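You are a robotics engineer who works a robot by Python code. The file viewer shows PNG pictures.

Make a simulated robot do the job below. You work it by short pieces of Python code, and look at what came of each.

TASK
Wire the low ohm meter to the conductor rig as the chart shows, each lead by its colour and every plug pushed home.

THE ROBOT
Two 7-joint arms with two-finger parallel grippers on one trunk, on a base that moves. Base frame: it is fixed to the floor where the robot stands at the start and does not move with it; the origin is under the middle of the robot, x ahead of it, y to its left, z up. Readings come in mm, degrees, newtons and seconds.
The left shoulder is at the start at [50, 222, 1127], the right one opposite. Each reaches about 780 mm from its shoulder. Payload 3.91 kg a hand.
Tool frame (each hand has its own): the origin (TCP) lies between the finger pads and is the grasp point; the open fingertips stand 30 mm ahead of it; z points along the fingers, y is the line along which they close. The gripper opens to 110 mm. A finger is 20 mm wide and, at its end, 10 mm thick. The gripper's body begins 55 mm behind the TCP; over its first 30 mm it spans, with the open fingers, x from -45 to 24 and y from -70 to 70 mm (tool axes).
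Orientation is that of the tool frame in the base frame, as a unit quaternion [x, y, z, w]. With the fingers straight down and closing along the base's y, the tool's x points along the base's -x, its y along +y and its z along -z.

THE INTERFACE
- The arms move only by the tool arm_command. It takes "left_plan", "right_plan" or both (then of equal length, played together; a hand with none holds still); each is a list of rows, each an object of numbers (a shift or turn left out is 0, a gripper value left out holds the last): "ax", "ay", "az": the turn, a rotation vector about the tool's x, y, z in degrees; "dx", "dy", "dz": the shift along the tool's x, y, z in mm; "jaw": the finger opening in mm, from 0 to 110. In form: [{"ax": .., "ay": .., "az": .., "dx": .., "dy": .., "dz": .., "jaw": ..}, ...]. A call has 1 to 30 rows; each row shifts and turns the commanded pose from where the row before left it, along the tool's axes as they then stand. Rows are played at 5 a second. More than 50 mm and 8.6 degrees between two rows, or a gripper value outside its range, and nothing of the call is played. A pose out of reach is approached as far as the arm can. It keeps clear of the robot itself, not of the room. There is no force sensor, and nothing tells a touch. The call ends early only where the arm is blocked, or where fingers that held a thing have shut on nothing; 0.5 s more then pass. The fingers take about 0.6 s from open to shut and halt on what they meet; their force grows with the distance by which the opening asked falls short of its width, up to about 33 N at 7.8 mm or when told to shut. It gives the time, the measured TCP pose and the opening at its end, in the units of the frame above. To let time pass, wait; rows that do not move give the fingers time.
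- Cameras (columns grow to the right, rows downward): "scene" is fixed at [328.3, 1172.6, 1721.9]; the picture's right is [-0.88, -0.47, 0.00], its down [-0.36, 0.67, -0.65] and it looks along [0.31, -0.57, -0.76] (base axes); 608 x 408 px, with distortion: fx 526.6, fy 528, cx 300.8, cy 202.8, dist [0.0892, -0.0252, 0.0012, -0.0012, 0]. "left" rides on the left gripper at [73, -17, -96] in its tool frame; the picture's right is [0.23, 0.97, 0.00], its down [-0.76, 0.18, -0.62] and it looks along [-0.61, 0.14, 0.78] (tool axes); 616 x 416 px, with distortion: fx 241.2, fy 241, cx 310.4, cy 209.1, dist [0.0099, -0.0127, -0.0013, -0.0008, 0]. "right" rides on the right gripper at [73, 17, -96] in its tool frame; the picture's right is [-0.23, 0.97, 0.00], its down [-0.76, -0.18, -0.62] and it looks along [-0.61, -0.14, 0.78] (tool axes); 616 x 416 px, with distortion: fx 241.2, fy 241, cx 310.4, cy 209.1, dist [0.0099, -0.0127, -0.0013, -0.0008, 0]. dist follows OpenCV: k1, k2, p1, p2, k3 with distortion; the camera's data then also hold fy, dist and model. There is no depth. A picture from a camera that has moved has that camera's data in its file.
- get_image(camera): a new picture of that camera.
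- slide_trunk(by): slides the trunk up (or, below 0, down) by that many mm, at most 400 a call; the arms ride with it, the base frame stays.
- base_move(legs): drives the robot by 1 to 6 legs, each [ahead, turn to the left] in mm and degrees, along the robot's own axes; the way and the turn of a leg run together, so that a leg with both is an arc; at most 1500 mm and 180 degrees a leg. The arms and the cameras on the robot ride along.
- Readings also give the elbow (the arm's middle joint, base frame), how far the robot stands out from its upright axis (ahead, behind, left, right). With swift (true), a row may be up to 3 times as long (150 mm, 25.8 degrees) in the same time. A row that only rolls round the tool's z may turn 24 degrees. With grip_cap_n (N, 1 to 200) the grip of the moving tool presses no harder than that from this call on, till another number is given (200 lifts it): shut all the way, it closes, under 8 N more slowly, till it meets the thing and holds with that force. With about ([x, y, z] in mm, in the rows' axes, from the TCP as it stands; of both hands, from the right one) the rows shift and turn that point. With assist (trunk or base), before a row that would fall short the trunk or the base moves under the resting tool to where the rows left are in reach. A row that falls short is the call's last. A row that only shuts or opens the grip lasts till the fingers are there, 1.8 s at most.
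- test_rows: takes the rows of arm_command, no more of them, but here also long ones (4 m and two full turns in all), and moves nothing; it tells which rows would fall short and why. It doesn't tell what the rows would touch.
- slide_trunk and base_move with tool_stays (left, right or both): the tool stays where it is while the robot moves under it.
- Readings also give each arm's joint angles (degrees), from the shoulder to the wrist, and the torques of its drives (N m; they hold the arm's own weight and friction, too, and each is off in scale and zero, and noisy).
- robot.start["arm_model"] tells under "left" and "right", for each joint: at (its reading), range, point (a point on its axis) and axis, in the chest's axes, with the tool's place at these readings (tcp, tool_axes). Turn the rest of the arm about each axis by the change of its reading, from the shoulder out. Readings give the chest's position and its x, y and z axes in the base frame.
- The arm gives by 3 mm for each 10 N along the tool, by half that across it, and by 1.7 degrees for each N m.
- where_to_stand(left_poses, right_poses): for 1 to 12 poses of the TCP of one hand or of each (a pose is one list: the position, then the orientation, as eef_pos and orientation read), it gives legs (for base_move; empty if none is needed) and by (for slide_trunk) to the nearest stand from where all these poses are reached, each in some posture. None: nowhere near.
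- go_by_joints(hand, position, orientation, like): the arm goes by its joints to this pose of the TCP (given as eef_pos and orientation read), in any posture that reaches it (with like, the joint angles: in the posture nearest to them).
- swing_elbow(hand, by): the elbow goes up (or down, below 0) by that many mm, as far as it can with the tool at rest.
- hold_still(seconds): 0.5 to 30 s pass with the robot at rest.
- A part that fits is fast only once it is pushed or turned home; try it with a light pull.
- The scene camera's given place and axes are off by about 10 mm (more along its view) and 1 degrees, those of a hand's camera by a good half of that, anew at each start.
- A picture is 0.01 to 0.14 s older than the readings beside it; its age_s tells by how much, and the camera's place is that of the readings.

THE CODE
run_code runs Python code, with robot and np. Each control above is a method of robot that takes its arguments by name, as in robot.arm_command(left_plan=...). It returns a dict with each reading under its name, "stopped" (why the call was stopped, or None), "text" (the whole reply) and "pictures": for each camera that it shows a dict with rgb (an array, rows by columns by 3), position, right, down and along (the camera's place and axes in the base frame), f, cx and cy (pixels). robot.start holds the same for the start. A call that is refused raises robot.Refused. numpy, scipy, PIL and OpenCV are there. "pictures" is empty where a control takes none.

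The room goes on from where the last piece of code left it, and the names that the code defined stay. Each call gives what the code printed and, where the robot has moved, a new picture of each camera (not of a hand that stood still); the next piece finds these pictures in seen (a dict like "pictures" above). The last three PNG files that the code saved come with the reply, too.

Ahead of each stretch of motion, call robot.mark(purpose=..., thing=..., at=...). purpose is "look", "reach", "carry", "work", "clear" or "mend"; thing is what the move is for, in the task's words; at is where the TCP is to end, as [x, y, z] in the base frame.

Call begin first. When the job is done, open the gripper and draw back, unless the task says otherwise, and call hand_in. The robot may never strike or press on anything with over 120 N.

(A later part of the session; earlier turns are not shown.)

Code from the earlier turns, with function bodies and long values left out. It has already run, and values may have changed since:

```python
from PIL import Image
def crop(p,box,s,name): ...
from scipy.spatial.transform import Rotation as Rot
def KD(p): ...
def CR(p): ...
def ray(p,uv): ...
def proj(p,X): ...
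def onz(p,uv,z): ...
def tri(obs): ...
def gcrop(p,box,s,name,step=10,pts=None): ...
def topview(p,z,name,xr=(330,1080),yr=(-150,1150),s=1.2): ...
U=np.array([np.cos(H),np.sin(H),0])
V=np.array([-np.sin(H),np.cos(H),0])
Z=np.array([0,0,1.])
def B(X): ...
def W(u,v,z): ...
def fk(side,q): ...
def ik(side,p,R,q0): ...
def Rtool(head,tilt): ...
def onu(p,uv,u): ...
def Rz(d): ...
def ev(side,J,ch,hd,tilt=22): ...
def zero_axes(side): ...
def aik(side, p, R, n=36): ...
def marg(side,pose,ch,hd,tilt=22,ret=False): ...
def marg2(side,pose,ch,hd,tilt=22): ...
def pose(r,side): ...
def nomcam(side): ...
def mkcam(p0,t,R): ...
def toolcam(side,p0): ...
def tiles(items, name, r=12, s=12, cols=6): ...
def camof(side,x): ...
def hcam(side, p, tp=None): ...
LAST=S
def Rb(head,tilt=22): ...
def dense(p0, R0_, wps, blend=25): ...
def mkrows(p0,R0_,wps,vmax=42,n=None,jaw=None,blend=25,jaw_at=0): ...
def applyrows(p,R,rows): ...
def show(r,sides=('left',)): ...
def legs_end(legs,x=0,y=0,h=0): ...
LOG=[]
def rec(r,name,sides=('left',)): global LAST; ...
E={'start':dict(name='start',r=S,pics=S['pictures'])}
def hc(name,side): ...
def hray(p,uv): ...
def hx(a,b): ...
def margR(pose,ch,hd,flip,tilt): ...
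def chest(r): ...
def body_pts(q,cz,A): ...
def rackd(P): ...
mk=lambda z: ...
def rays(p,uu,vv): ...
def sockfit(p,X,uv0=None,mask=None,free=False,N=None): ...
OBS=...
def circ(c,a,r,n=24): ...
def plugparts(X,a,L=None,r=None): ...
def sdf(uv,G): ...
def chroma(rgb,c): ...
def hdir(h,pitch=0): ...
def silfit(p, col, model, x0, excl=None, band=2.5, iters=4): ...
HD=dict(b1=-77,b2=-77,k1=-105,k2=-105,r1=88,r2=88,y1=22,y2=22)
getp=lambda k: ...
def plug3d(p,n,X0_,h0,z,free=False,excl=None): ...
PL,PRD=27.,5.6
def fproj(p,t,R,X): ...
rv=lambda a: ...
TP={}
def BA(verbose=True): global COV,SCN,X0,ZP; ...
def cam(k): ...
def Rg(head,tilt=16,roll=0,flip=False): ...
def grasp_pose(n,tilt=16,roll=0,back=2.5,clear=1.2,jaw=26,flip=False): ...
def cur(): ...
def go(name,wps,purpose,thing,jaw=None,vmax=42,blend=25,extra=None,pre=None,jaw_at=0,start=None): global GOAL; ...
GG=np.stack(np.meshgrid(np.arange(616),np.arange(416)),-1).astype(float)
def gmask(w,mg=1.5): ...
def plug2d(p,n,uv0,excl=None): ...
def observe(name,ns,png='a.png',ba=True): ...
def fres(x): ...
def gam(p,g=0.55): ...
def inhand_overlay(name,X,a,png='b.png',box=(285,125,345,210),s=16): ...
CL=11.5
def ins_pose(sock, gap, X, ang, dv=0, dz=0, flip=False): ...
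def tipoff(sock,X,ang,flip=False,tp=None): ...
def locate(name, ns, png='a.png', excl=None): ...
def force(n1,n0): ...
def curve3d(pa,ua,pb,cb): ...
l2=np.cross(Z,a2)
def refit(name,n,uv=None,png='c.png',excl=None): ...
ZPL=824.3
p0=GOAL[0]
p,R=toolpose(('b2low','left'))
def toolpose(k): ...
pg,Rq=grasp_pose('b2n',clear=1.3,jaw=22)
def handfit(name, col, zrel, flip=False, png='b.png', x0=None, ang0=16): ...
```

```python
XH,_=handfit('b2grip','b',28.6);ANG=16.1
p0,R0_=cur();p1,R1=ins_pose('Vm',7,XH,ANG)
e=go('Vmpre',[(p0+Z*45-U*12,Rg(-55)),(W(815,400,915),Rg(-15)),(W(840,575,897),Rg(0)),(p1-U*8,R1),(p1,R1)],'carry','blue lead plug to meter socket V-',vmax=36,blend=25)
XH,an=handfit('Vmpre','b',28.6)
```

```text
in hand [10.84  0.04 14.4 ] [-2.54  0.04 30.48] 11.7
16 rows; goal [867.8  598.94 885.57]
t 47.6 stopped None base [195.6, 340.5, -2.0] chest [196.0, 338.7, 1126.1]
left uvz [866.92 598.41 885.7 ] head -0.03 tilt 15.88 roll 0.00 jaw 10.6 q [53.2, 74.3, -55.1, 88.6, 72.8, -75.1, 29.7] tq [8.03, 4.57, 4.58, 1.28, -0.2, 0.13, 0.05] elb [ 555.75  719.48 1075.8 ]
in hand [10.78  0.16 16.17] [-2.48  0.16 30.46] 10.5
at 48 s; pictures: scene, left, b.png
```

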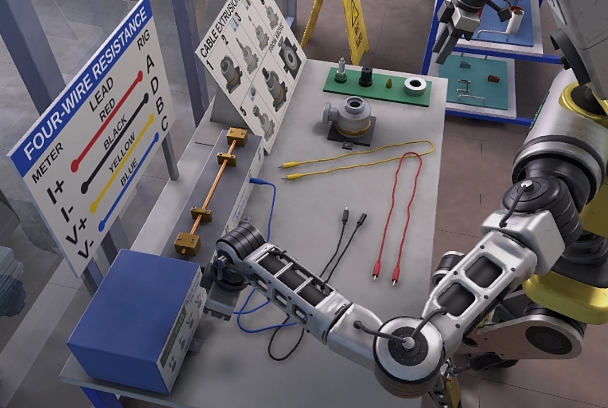

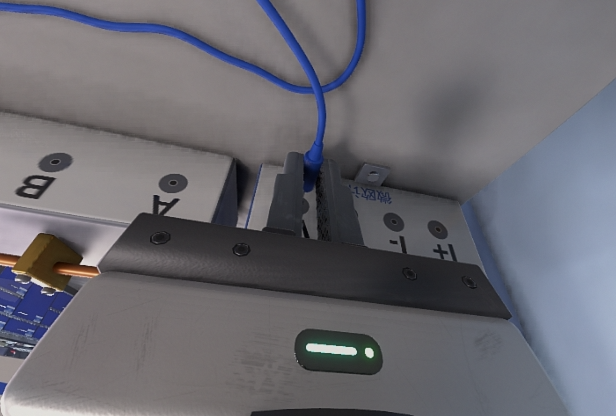

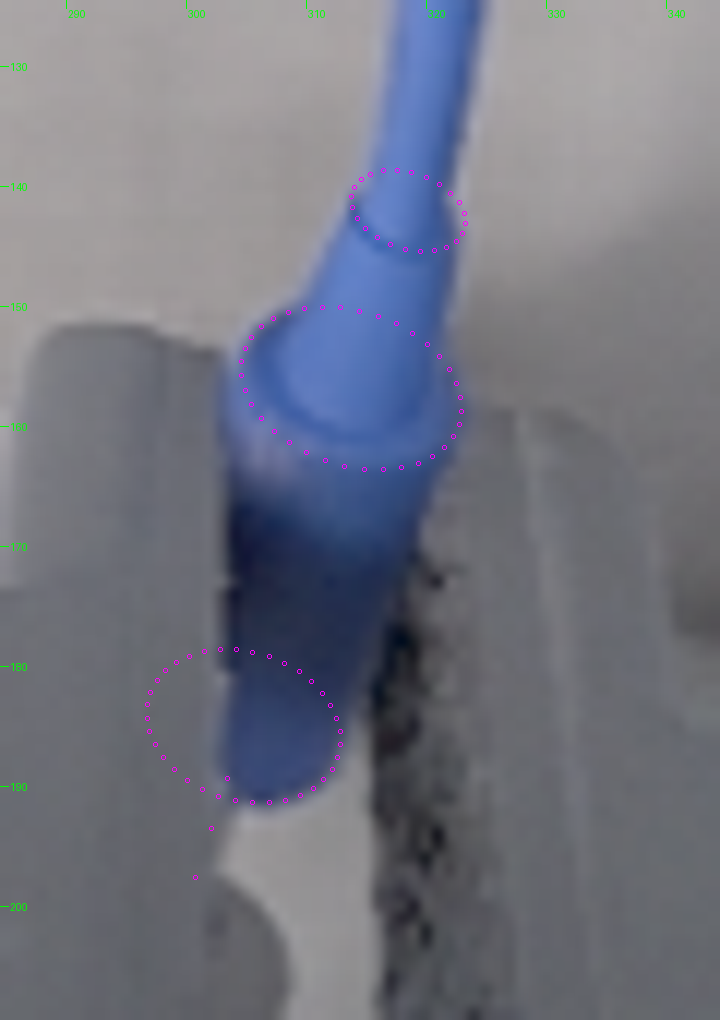

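```python
locate('Vmpre',['B','A','Vm','Im','Ip']);tipoff('Vm',XH,ANG)
OBS[('Vmpre','left')]=E['Vmpre']['uv'];OBS[('Cpull','left')]=E['Cpull']['uv']
BA(False)
XH,an=handfit('Vmpre','b',28.6);tipoff('Vm',XH,ANG)
Xc,_=handfit('Cmouth','b',28.9,png='c.png');tipoff('C',Xc,16.34,tp=TP[('Cpull','left')]);
```

```text
corr [-0.93  0.8  -0.45 -0.1  -0.02 -0.06] sd [0.1  0.14 0.13] res px [[-0.08, 0.04], [0.15, 0.07], [-0.07, -0.35], [0.11, 0.06], [-0.09, 0.05]]
tip - socket [-8.26  1.18 -1.15] yaw -0.06 pitch -0.27
A [913.76 508.37 857.49] [0.45 0.46 0.38]
B [913.99 433.25 857.5 ] [0.42 0.41 0.38]
C [914.4  272.64 857.48] [0.45 0.36 0.38]
D [914.62 197.15 857.51] [0.51 0.39 0.38]
Im [913.54 678.52 857.27] [0.54 0.64 0.45]
Ip [913.36 718.64 857.28] [0.58 0.71 0.45]
Vm [913.89 598.56 857.28] [0.52 0.53 0.45]
Vp [913.71 638.55 857.28] [0.52 0.6  0.45]
cam [ -0.84   5.26 -10.84  -0.34   0.43   0.27] [0.15 0.2  0.2  0.08 0.05 0.04] [  75.38  -18.42 -107.76] cost 119 183
('Cmouth', 'left') [-1.13 -1.57  0.55  0.03  0.   -0.08] max px 0.23
('Vmpre', 'left') [-0.63  0.28 -0.19 -0.06 -0.   -0.  ] max px 0.11
('Cpull', 'left') [-0.74 -0.35  0.02  0.05  0.03 -0.01] max px 0.06
in hand [10.76  0.16 16.17] [-2.46  0.16 30.46] 10.5
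tip - socket [-8.51  1.08 -1.18] yaw -0.01 pitch -0.27
in hand [12.48  0.2  16.83] [-4.03  0.2  31.22] 10.5
tip - socket [14.19 -0.15 -0.04] yaw 0.14 pitch 0.05
at 48 s; pictures: a.png, b.png, c.png
```

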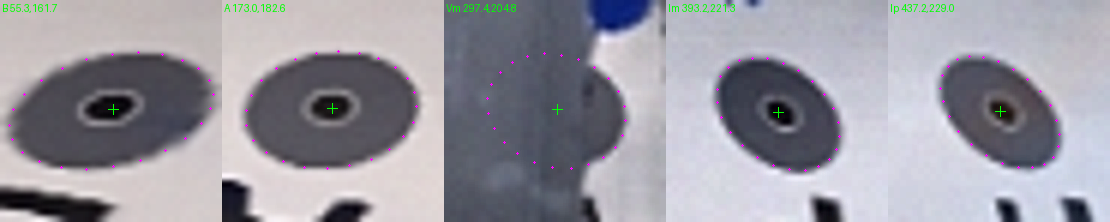

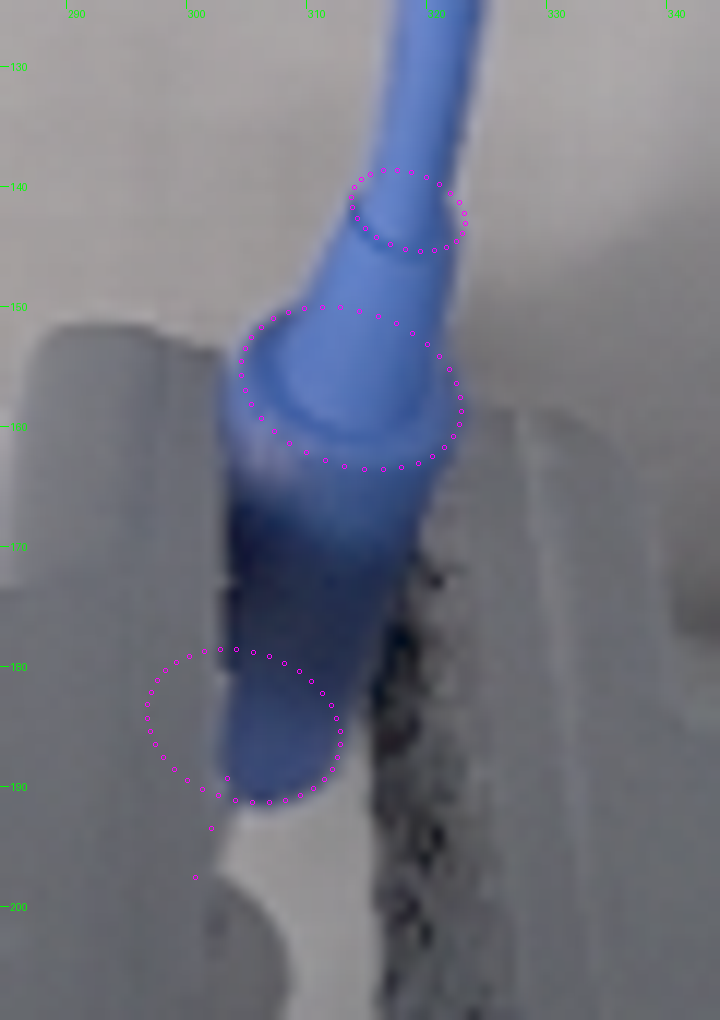

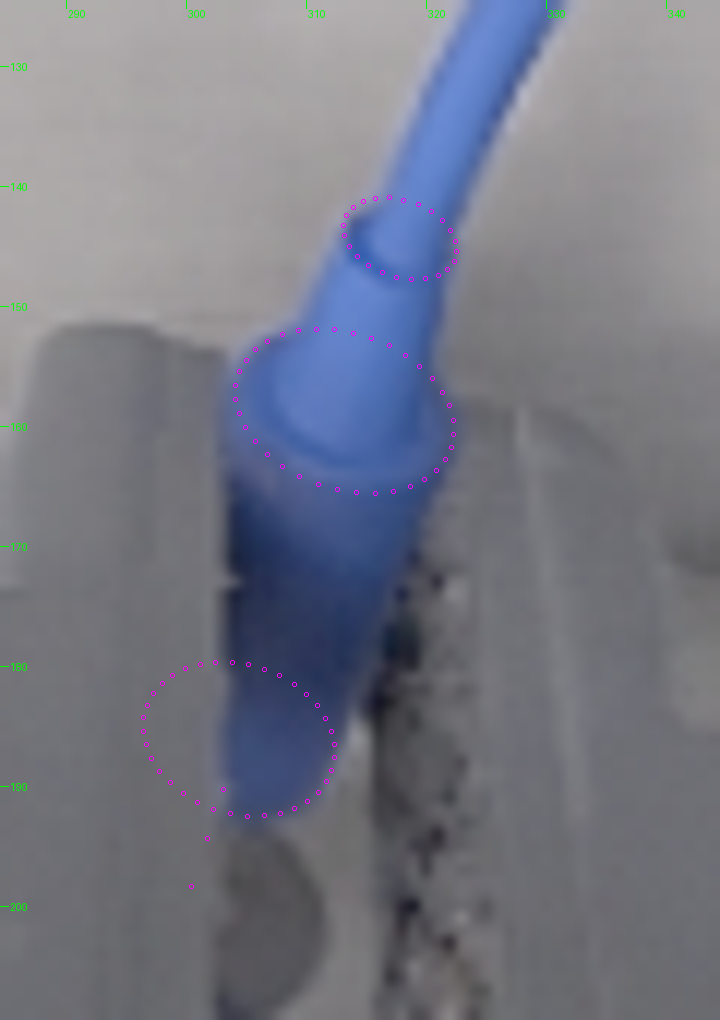

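```python
def enter(sock,thing,lm,flip=False,dv=0,dz=0,excl=None):
    go(sock+'in',[ins_pose(sock,3,XH,ANG,dv,dz,flip),ins_pose(sock,-5,XH,ANG,dv,dz,flip)],'work',thing,vmax=4.5,blend=1.5)
    locate(sock+'in',lm,excl=excl);d=tipoff(sock,XH,ANG,flip);force(sock+'in',LOG[-2]['name']);return d
d=enter('Vm','blue lead plug into meter socket V-',['B','A','Im','Ip']);handfit('Vmin','b',28.6)
```

```text
5 rows; goal [880.27 598.4  885.86]
t 48.8 stopped None base [195.5, 340.5, -2.0] chest [196.1, 337.7, 1126.7]
left uvz [878.4  598.76 887.  ] head 0.02 tilt 15.59 roll 0.38 jaw 10.6 q [56.5, 72.0, -57.4, 85.0, 72.6, -75.8, 28.2] tq [9.82, 3.98, 5.39, 1.12, -0.53, 0.82, 0.06] elb [ 563.94  711.79 1076.3 ]
corr [-0.71 -0.05 -0.29 -0.22 -0.04 -0.02] sd [0.1  0.16 0.1 ] res px [[-0.06, 0.01], [0.08, 0.01], [-0.0, 0.03], [-0.02, -0.07]]
tip - socket [ 3.58 -0.09  0.19] yaw -0.02 pitch -0.47
force by hand (u,v,z) [ 3.45 -0.19  0.76]
in hand [10.96  0.22 14.89] [-2.66  0.22 30.51] 11.6
at 49 s; pictures: scene, left, a.png, b.png
```

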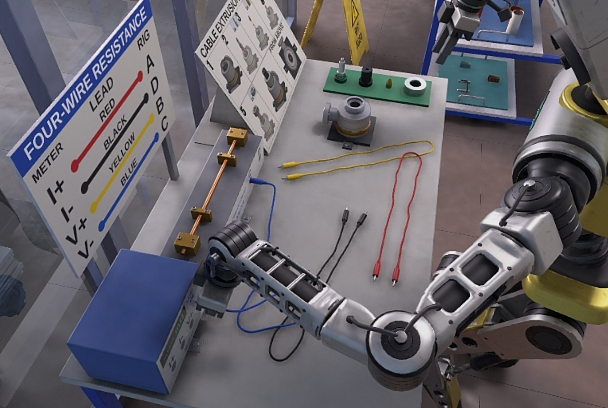

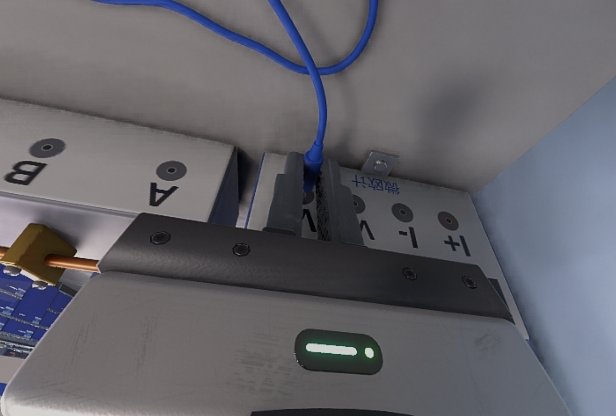

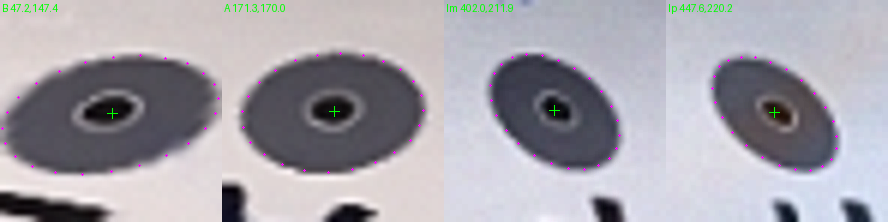

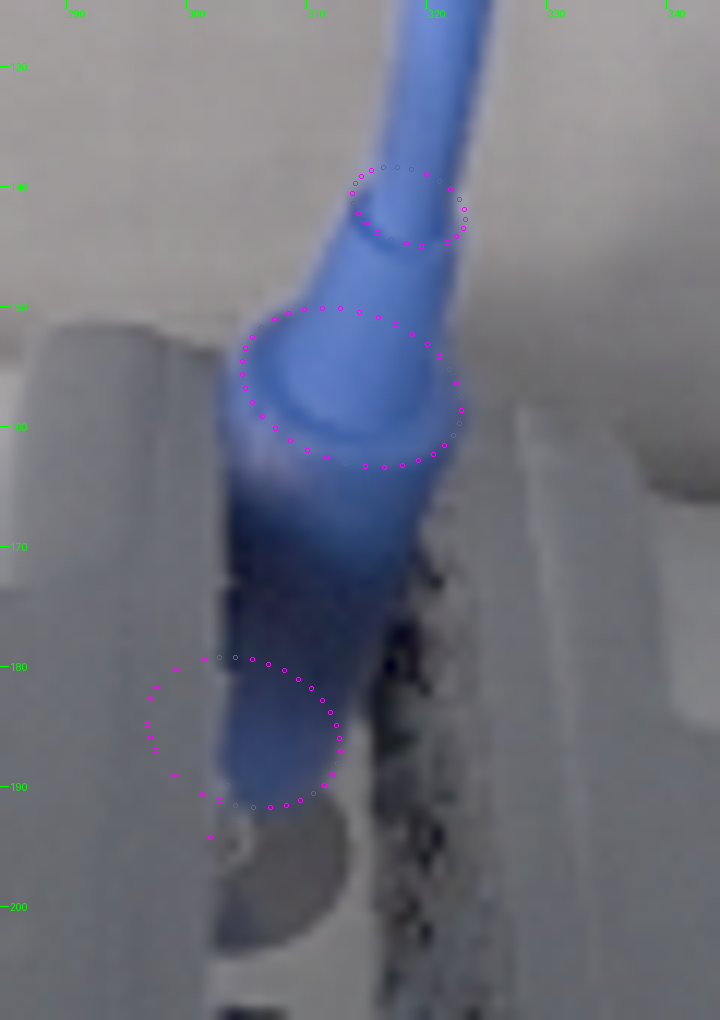

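```python
def home(sock,thing,lm,d,flip=False,excl=None):
    ref=sock+'pre'
    go(sock+'push',[ins_pose(sock,-20.3,XH,ANG,d[1],d[2],flip)],'work',thing,vmax=5,start=GOAL)
    locate(sock+'push',lm,excl=excl);d2=tipoff(sock,XH,ANG,flip);force(sock+'push',ref)
    if abs(d2[0]+1.25*d2[2]*(not flip)-14.15)>0.9: print('NOT AT THE EXPECTED STOP');return d2
    go(sock+'pull',[ins_pose(sock,-(d2[0]-2.7),XH,ANG,d2[1],d2[2],flip)],'work','light pull: '+thing,vmax=6,start=GOAL)
    locate(sock+'pull',lm,excl=excl);d3=tipoff(sock,XH,ANG,flip);force(sock+'pull',ref)
    box=(285,105,345,190) if flip else (285,125,345,210)
    ims=[]
    for n in(ref,sock+'push',sock+'pull'): gcrop(gam(E[n]['pics']['left']),box,9,'b.png');ims.append(np.array(Image.open('b.png')))
    Image.fromarray(np.hstack(ims)).save('b.png');return d3
d=home('Vm','blue lead plug in meter socket V-',['B','A','Im','Ip'],d)
```

```text
5 rows; goal [895.57 598.31 886.05]
t 50.1 stopped None base [195.5, 340.4, -2.0] chest [194.1, 338.9, 1125.2]
left uvz [890.44 596.56 887.3 ] head -0.00 tilt 14.89 roll 0.36 jaw 10.6 q [57.9, 69.2, -57.3, 80.7, 72.1, -77.4, 26.0] tq [12.78, 3.03, 6.66, -0.2, -1.6, 2.77, -0.07] elb [ 573.05  703.66 1072.8 ]
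corr [-0.58  0.2  -0.21 -0.01  0.   -0.02] sd [0.09 0.13 0.09] res px [[-0.01, -0.0], [0.03, -0.01], [-0.03, 0.06], [0.02, -0.05]]
tip - socket [13.99 -0.02 -0.05] yaw -0.05 pitch -1.21
force by hand (u,v,z) [14.44  0.52 -0.74]
2 rows; goal [886.57 598.38 885.82]
t 50.9 stopped None base [195.8, 340.5, -2.0] chest [196.3, 338.7, 1127.1]
left uvz [888.54 597.18 887.5 ] head -0.10 tilt 16.16 roll 0.32 jaw 10.6 q [56.9, 70.5, -57.1, 82.8, 71.9, -75.7, 27.2] tq [8.58, 4.46, 4.81, 1.89, 0.18, -0.08, 0.01] elb [ 568.55  708.9  1074.1 ]
corr [ 0.06  0.5  -0.38 -0.02 -0.   -0.05] sd [0.09 0.13 0.09] res px [[-0.03, 0.0], [0.05, -0.02], [-0.04, 0.05], [0.01, -0.04]]
tip - socket [13.99 -0.03  0.13] yaw -0.02 pitch 0.07
force by hand (u,v,z) [-2.32 -1.13  2.01]
at 51 s; pictures: scene, left, a.png, b.png
```

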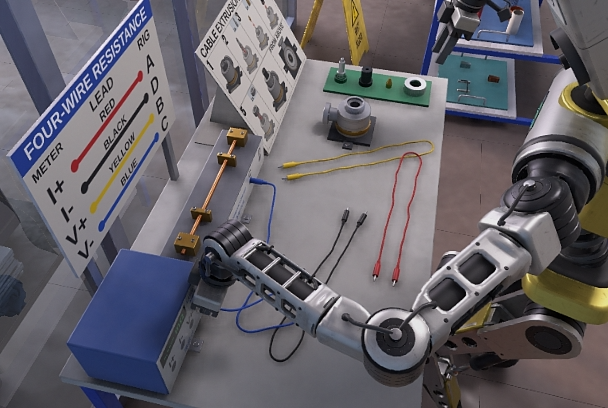

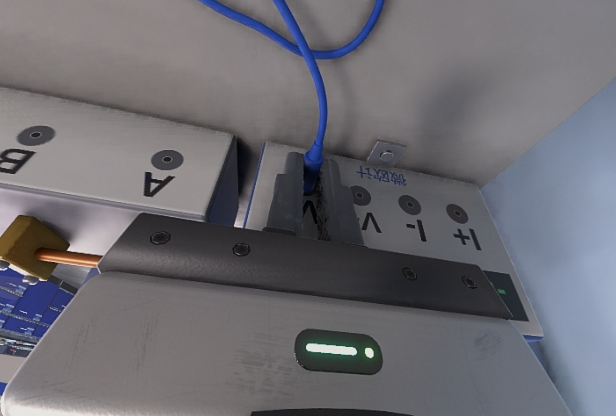

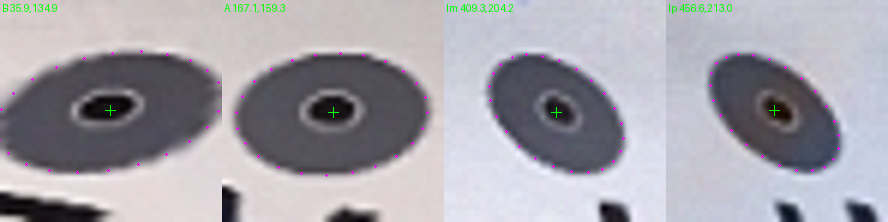

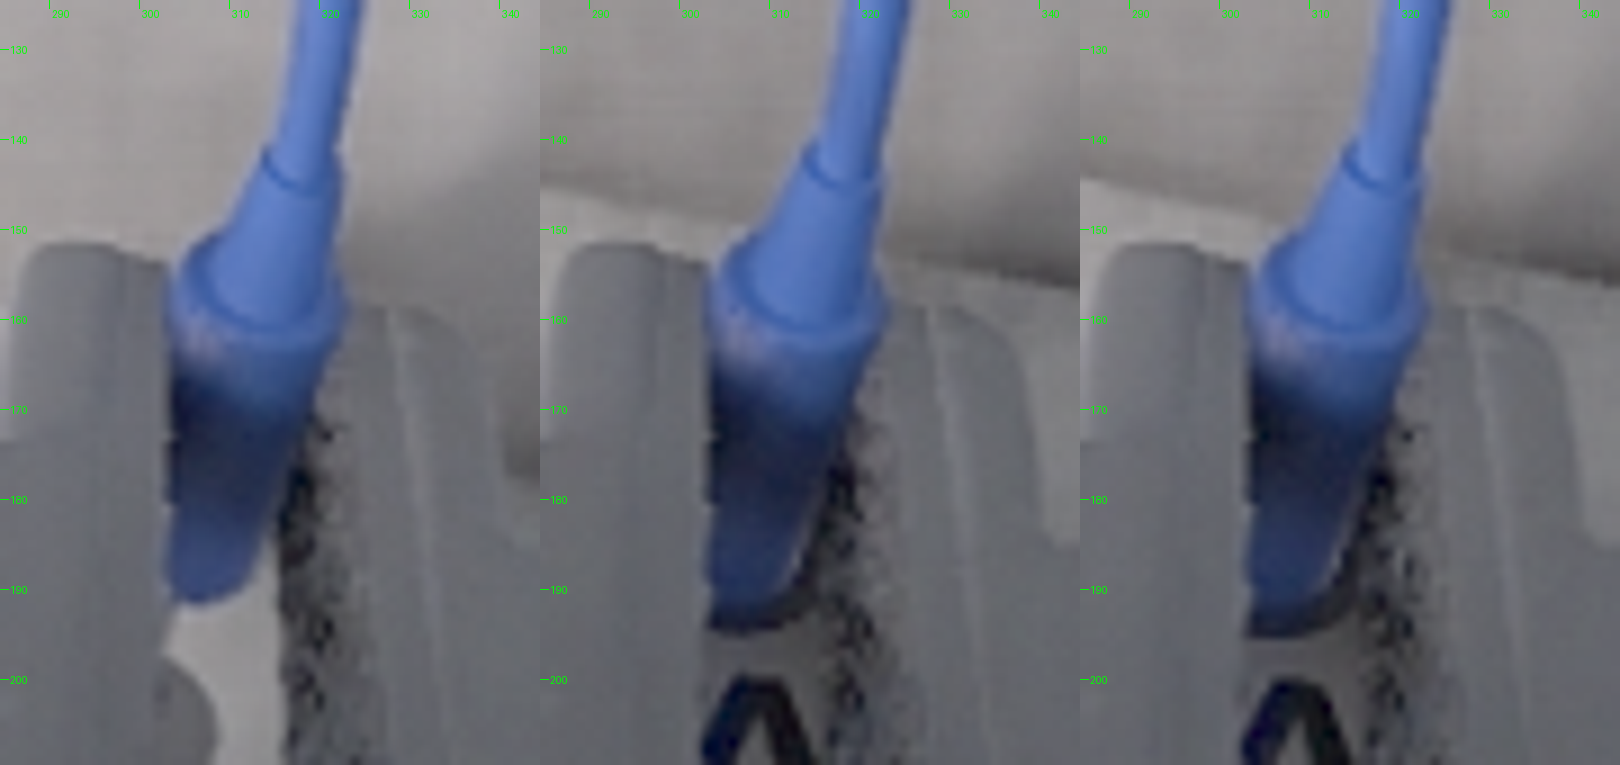

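```python
def release(sock,thing,d,flip=False,jaw=25):
    pn,Rn=ins_pose(sock,-(d[0]-0.2),XH,ANG,d[1],d[2],flip)
    robot.mark(purpose='clear',thing=thing,at=pn.round(1).tolist())
    r=robot.arm_command(left_plan=mkrows(*GOAL,[(pn,Rn)],vmax=5)+[{'jaw':jaw}]);rec(r,sock+'open');return pn,Rn
pn,Rn=release('Vm','blue lead plug in V-',d)
pg,Rq=grasp_pose('y1',clear=1.3)
e=go('y1pre',[(pn+Z*28-U*10,Rn),(W(838,500,925),Rg(6)),(W(822,260,915),Rg(26)),(pg+Z*18,Rq)],'reach','yellow lead plug',start=(pn,Rn),blend=22)
locate('y1pre',['D','B']);refit('y1pre','y1')
```

```text
t 51.7 stopped None base [195.6, 340.5, -2.0] chest [195.8, 338.5, 1127.1]
left uvz [889.43 597.04 888.  ] head -0.10 tilt 16.27 roll 0.31 jaw 24.6 q [57.1, 70.3, -57.0, 82.3, 71.9, -75.9, 26.9] tq [8.8, 3.73, 4.5, 0.93, -0.15, 0.11, -0.03] elb [ 570.59  704.94 1073.8 ]
13 rows; goal [821.11 202.96 869.79]
t 54.7 stopped None base [195.6, 340.5, -2.0] chest [195.8, 338.5, 1126.8]
left uvz [821.21 201.01 871.5 ] head 28.71 tilt 15.91 roll 0.44 jaw 24.6 q [67.8, 13.3, -68.8, 73.5, 48.8, -100.8, 97.5] tq [12.0, -0.1, 3.59, 2.89, -0.26, 0.06, 0.08] elb [ 664.97  437.4  1022.3 ]
corr [-0.67 -0.9  -0.77  0.22  0.07 -0.09] sd [0.56 0.26 0.4 ] res px [[0.02, -0.07], [-0.02, 0.09]]
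y1 [829.65 207.14 824.3 ] moved [-0.89 -1.02 -0.2 ] head 28.4 rms 6.0
plug in tool [ 1.76  0.82 46.76] tcp [820.41 200.65 869.72]
at 55 s; pictures: scene, left, a.png, c.png
```

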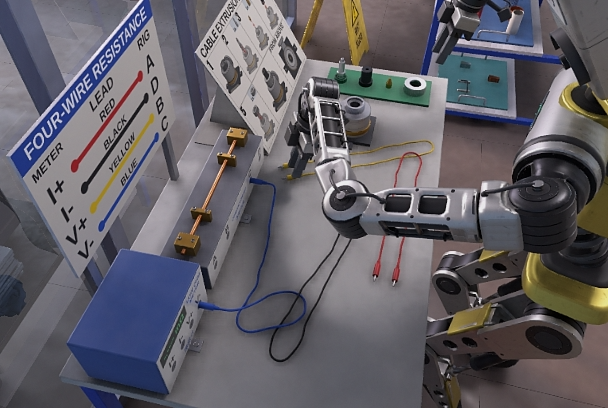

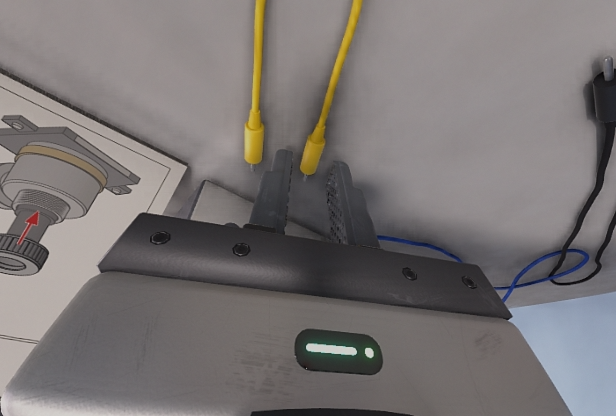

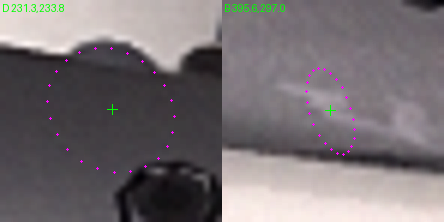

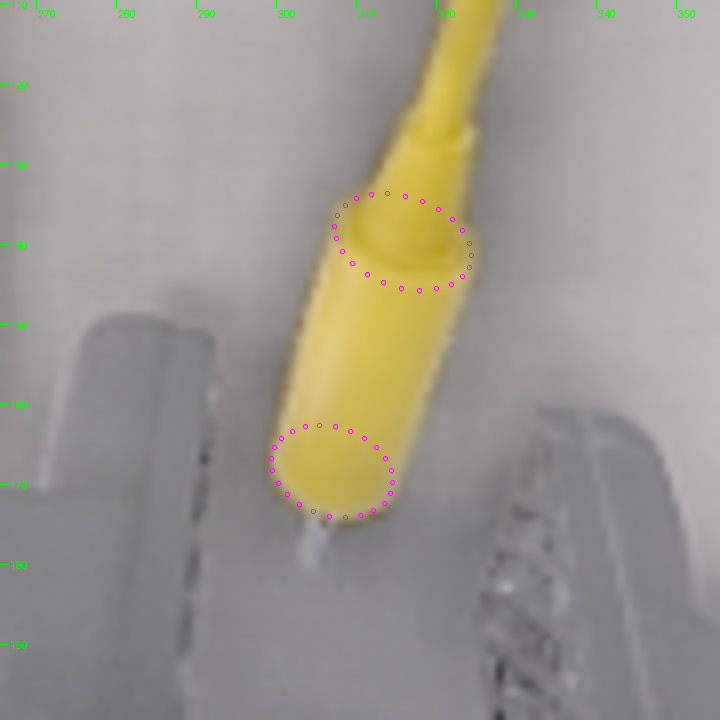

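```python
TP.pop(('y1pre','left'));refit('y1pre','y1')
pg,Rq=grasp_pose('y1',clear=1.5)
e=go('y1grip',[(pg,Rq)],'reach','yellow lead plug',vmax=12,extra=[{},{'jaw':0}])
print(B(cur()[0]));handfit('y1grip','y',28.5)
```

```text
y1 [831.08 208.11 824.3 ] moved [1.44 0.97 0.  ] head 28.4 rms 6.0
plug in tool [ 1.3   0.92 47.67] tcp [821.29 201.35 870.49]
4 rows; goal [821.62 202.98 851.99]
t 56.0 stopped None base [195.6, 340.5, -2.0] chest [195.8, 338.5, 1126.8]
left uvz [821.29 204.4  853.1 ] head 28.69 tilt 16.18 roll -0.42 jaw 10.5 q [65.8, 14.1, -69.4, 73.8, 47.1, -98.3, 97.8] tq [12.35, -0.14, 3.82, 2.53, -0.23, -0.02, 0.05] elb [ 664.78  446.35 1013.  ]
[821.56 204.96 852.01]
in hand [11.19  0.64 13.78] [-2.9   0.64 30.48] 9.2
at 56 s; pictures: scene, left, c.png, b.png
```

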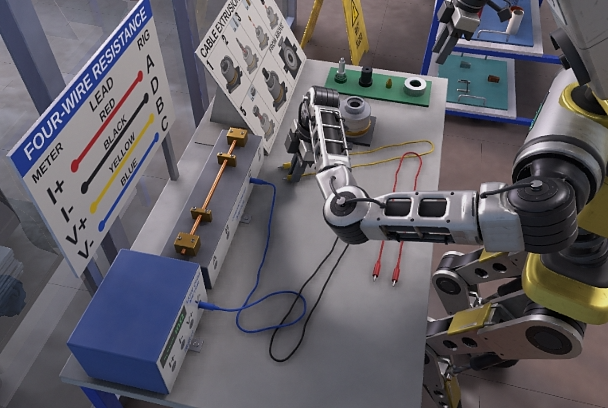

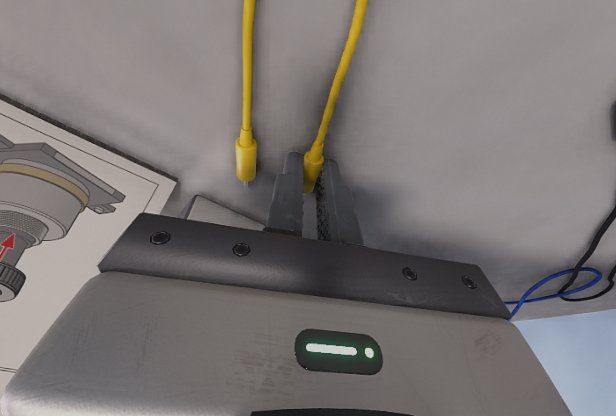

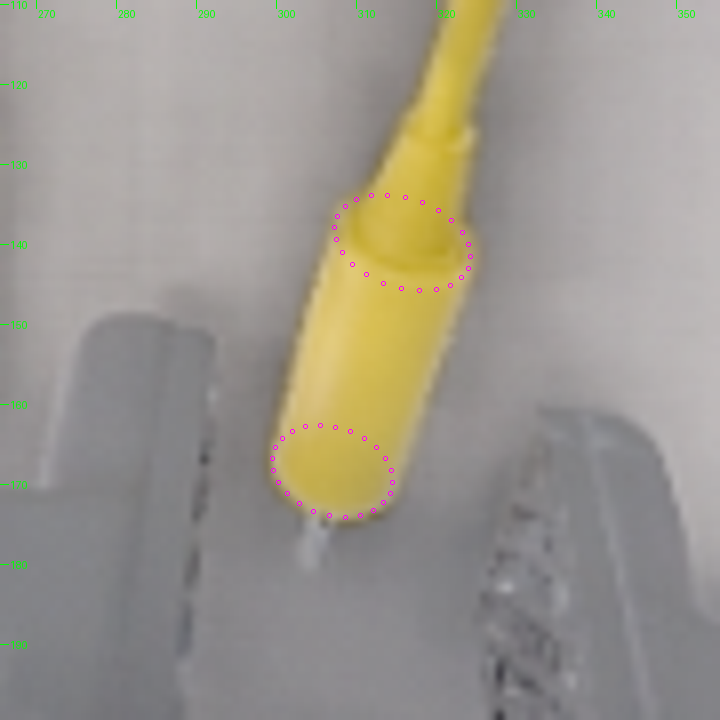

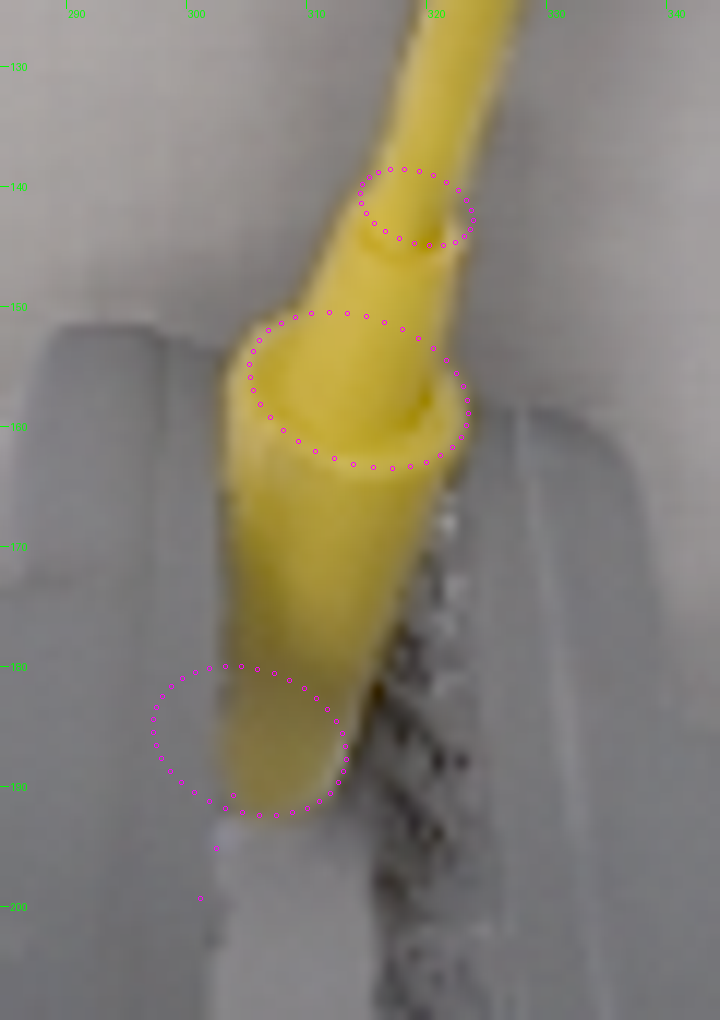

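```python
def xh(along,zrel,y=0.15,ang=16,flip=False):
    t=np.radians(ang);sg=1 if flip else -1
    return along*np.array([sg*np.cos(t),0,np.sin(t)])+zrel*np.array([-sg*np.sin(t),0,np.cos(t)])+[0,y,0]
XH=xh(11.0,28.4);ANG=16.1
p0,R0_=cur();p1,R1=ins_pose('Vp',7,XH,ANG)
e=go('Vppre',[(p0+Z*55+V*12+U*5,Rg(28)),(W(845,330,925),Rg(24)),(W(852,612,920),Rg(2)),(p1-U*8+Z*2,R1),(p1,R1)],'carry','yellow lead plug to meter socket V+',vmax=34,blend=22)
handfit('Vppre','y',28.4);locate('Vppre',['A','Ip']);tipoff('Vp',XH,ANG)
```

```text
17 rows; goal [867.86 638.4  885.66]
t 59.9 stopped None base [195.6, 340.5, -2.0] chest [195.8, 338.4, 1126.8]
left uvz [869.11 636.34 886.3 ] head -0.13 tilt 16.13 roll 0.10 jaw 10.5 q [51.8, 77.2, -54.4, 84.7, 75.9, -72.5, 23.2] tq [6.89, 5.37, 4.72, 0.99, -0.07, 0.26, 0.04] elb [ 540.18  729.76 1084.8 ]
in hand [11.28  0.32 14.81] [-3.02  0.32 30.41] 8.5
corr [-0.76  0.68 -0.83  0.03  0.02 -0.01] sd [0.14 0.25 0.15] res px [[0.01, -0.01], [0.0, 0.0]]
tip - socket [-5.8  -0.87 -0.04] yaw -0.09 pitch 0.03
at 60 s; pictures: scene, left, b.png, a.png
```

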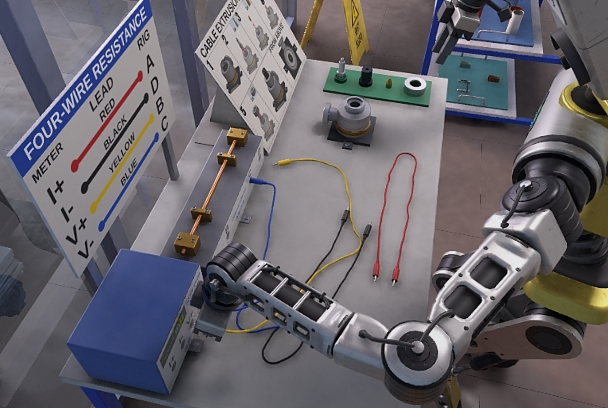

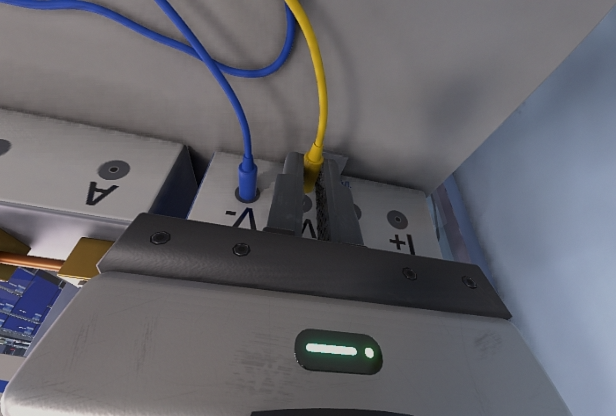

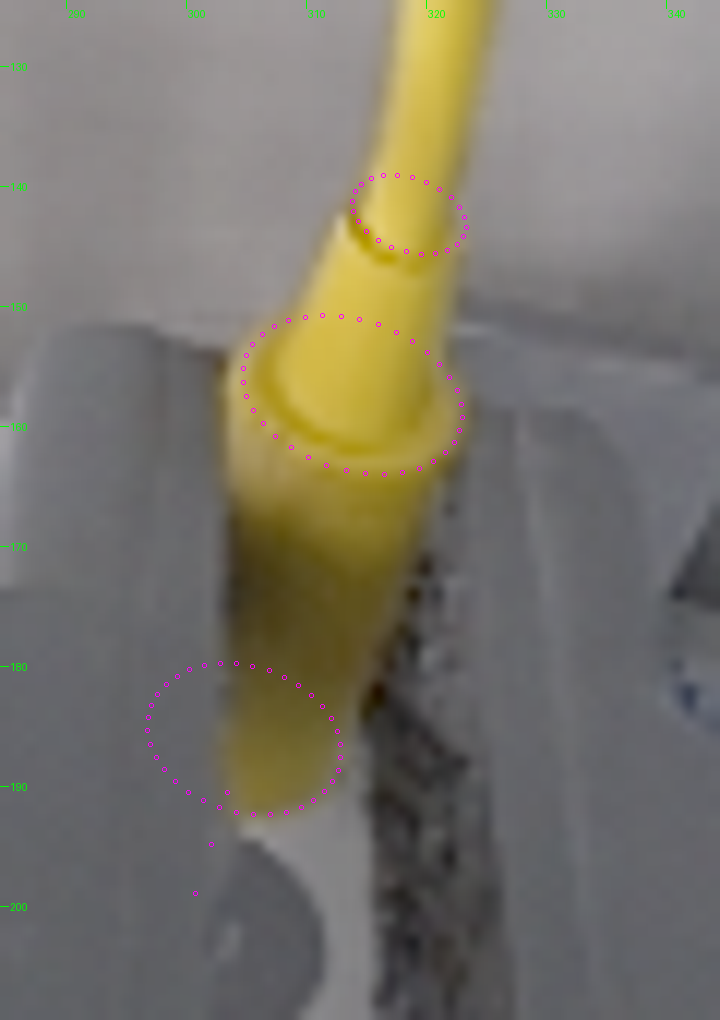

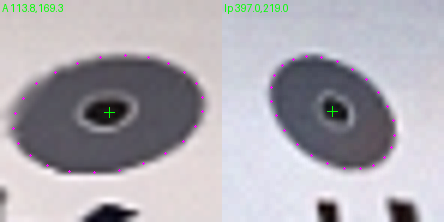

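```python
XH=xh(11.2,28.4)
d=enter('Vp','yellow lead plug into meter socket V+',['A','Ip'])
if d[0]>2.5 and abs(d[1:]).max()<1.2: d=home('Vp','yellow lead plug in meter socket V+',['A','Ip'],d)
```

```text
4 rows; goal [879.66 638.4  885.66]
t 61.1 stopped None base [195.6, 340.4, -2.0] chest [196.2, 337.9, 1126.8]
left uvz [878.7  638.12 886.7 ] head -0.13 tilt 15.79 roll 0.14 jaw 10.5 q [52.9, 74.9, -54.1, 81.2, 75.4, -73.7, 21.3] tq [8.39, 4.56, 4.81, 0.49, -0.2, 0.38, -0.02] elb [ 551.8  719.4 1079.7]
corr [-0.37  0.22 -0.33 -0.05 -0.01  0.05] sd [0.13 0.24 0.13] res px [[-0.0, 0.02], [0.01, -0.03]]
tip - socket [ 3.91 -0.04 -0.58] yaw -0.13 pitch -0.27
force by hand (u,v,z) [0.74 0.28 0.38]
5 rows; goal [894.96 638.36 885.08]
t 62.4 stopped None base [195.5, 340.4, -2.0] chest [194.4, 337.6, 1125.4]
left uvz [889.65 637.26 886.8 ] head -0.26 tilt 15.31 roll 0.11 jaw 10.5 q [57.3, 72.5, -57.5, 76.9, 75.7, -74.5, 19.4] tq [10.06, 3.57, 5.52, -0.53, -1.16, 1.83, 0.04] elb [ 561.13  714.83 1077.2 ]
corr [-0.7   0.63 -0.34 -0.06 -0.01  0.07] sd [0.12 0.24 0.12] res px [[-0.0, 0.02], [0.01, -0.03]]
tip - socket [14.61 -0.   -0.69] yaw -0.19 pitch -0.82
force by hand (u,v,z) [ 9.44  2.19 -1.88]
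2 rows; goal [886.57 638.4  884.96]
t 63.0 stopped None base [195.9, 340.6, -2.0] chest [195.3, 338.9, 1124.8]
left uvz [888.35 638.22 886.9 ] head -0.14 tilt 16.35 roll 0.07 jaw 10.5 q [56.4, 73.9, -57.4, 79.0, 75.6, -72.8, 20.6] tq [6.62, 4.95, 3.96, 1.59, 0.27, -0.64, 0.03] elb [ 558.44  717.93 1080.9 ]
corr [ 0.29 -0.41 -0.61 -0.01  0.    0.  ] sd [0.12 0.23 0.12] res px [[0.0, 0.0], [-0.01, -0.01]]
tip - socket [14.64  0.05 -0.53] yaw -0.09 pitch 0.31
force by hand (u,v,z) [-4.8  -0.26  0.8 ]
at 63 s; pictures: scene, left, a.png, b.png
```

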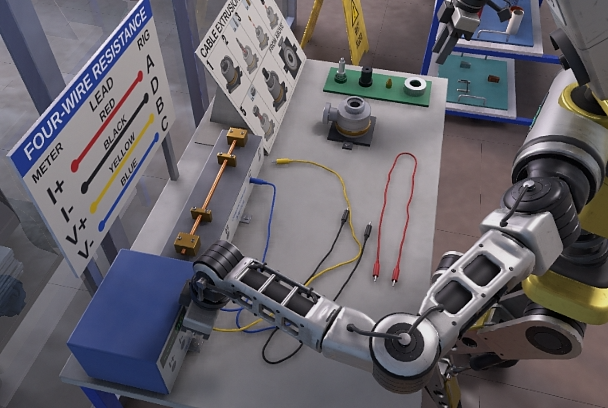

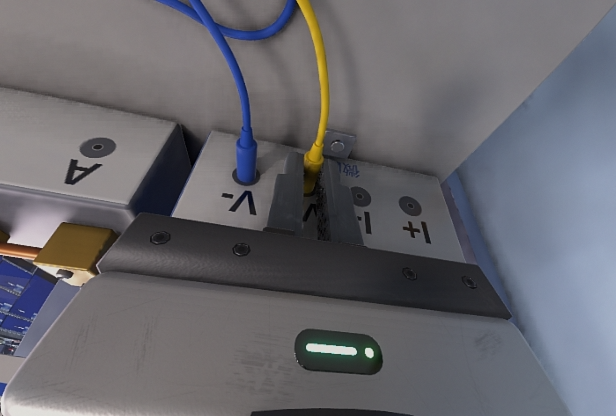

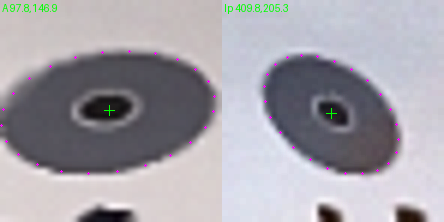

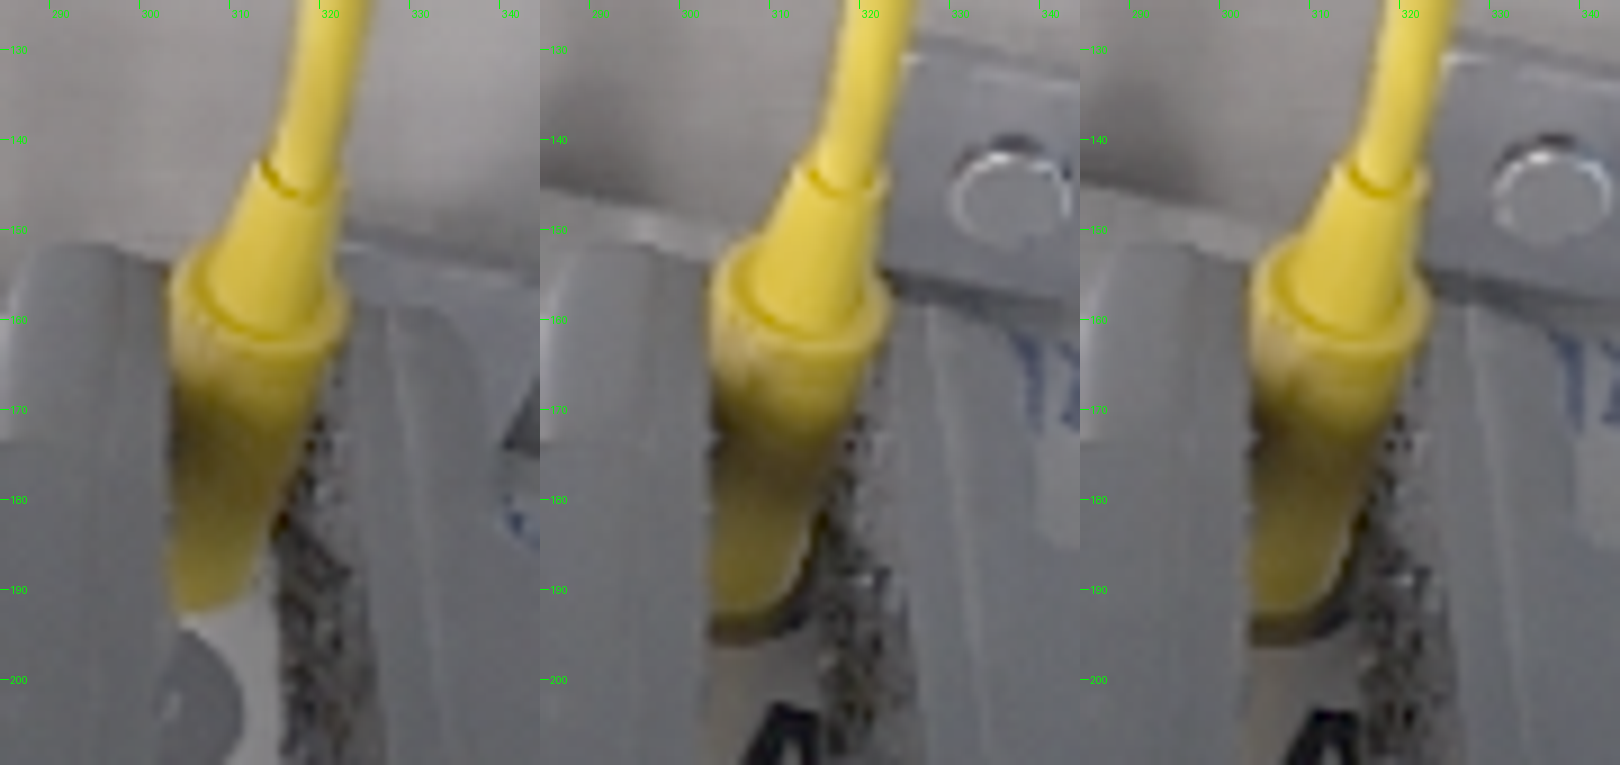

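```python
def look(boxs=(255,135,405,300),boxr=(380,60,616,240)):
    s=robot.get_image(camera='scene')['pictures']['scene'];r=robot.get_image(camera='right')
    E['rnow']=dict(r=LAST,pics={'right':r['pictures']['right'],'scene':s})
    gcrop(s,boxs,7,'a.png');gcrop(r['pictures']['right'],boxr,6,'b.png');return mkcam(s,*SCN),hcam('right',r['pictures']['right'],TP[('stand2','right')])
ps_,pr_=look()
x,e_,ol=plug3d(ps_,'y2',onz(ps_,(283,161),ZPL),18,ZPL);print(B([x[0],x[1],ZPL]),x[2],e_)
```

```text
[868.64 162.86 824.3 ] 14.984490187177094 5.63027983564165
at 63 s; pictures: a.png, b.png
```

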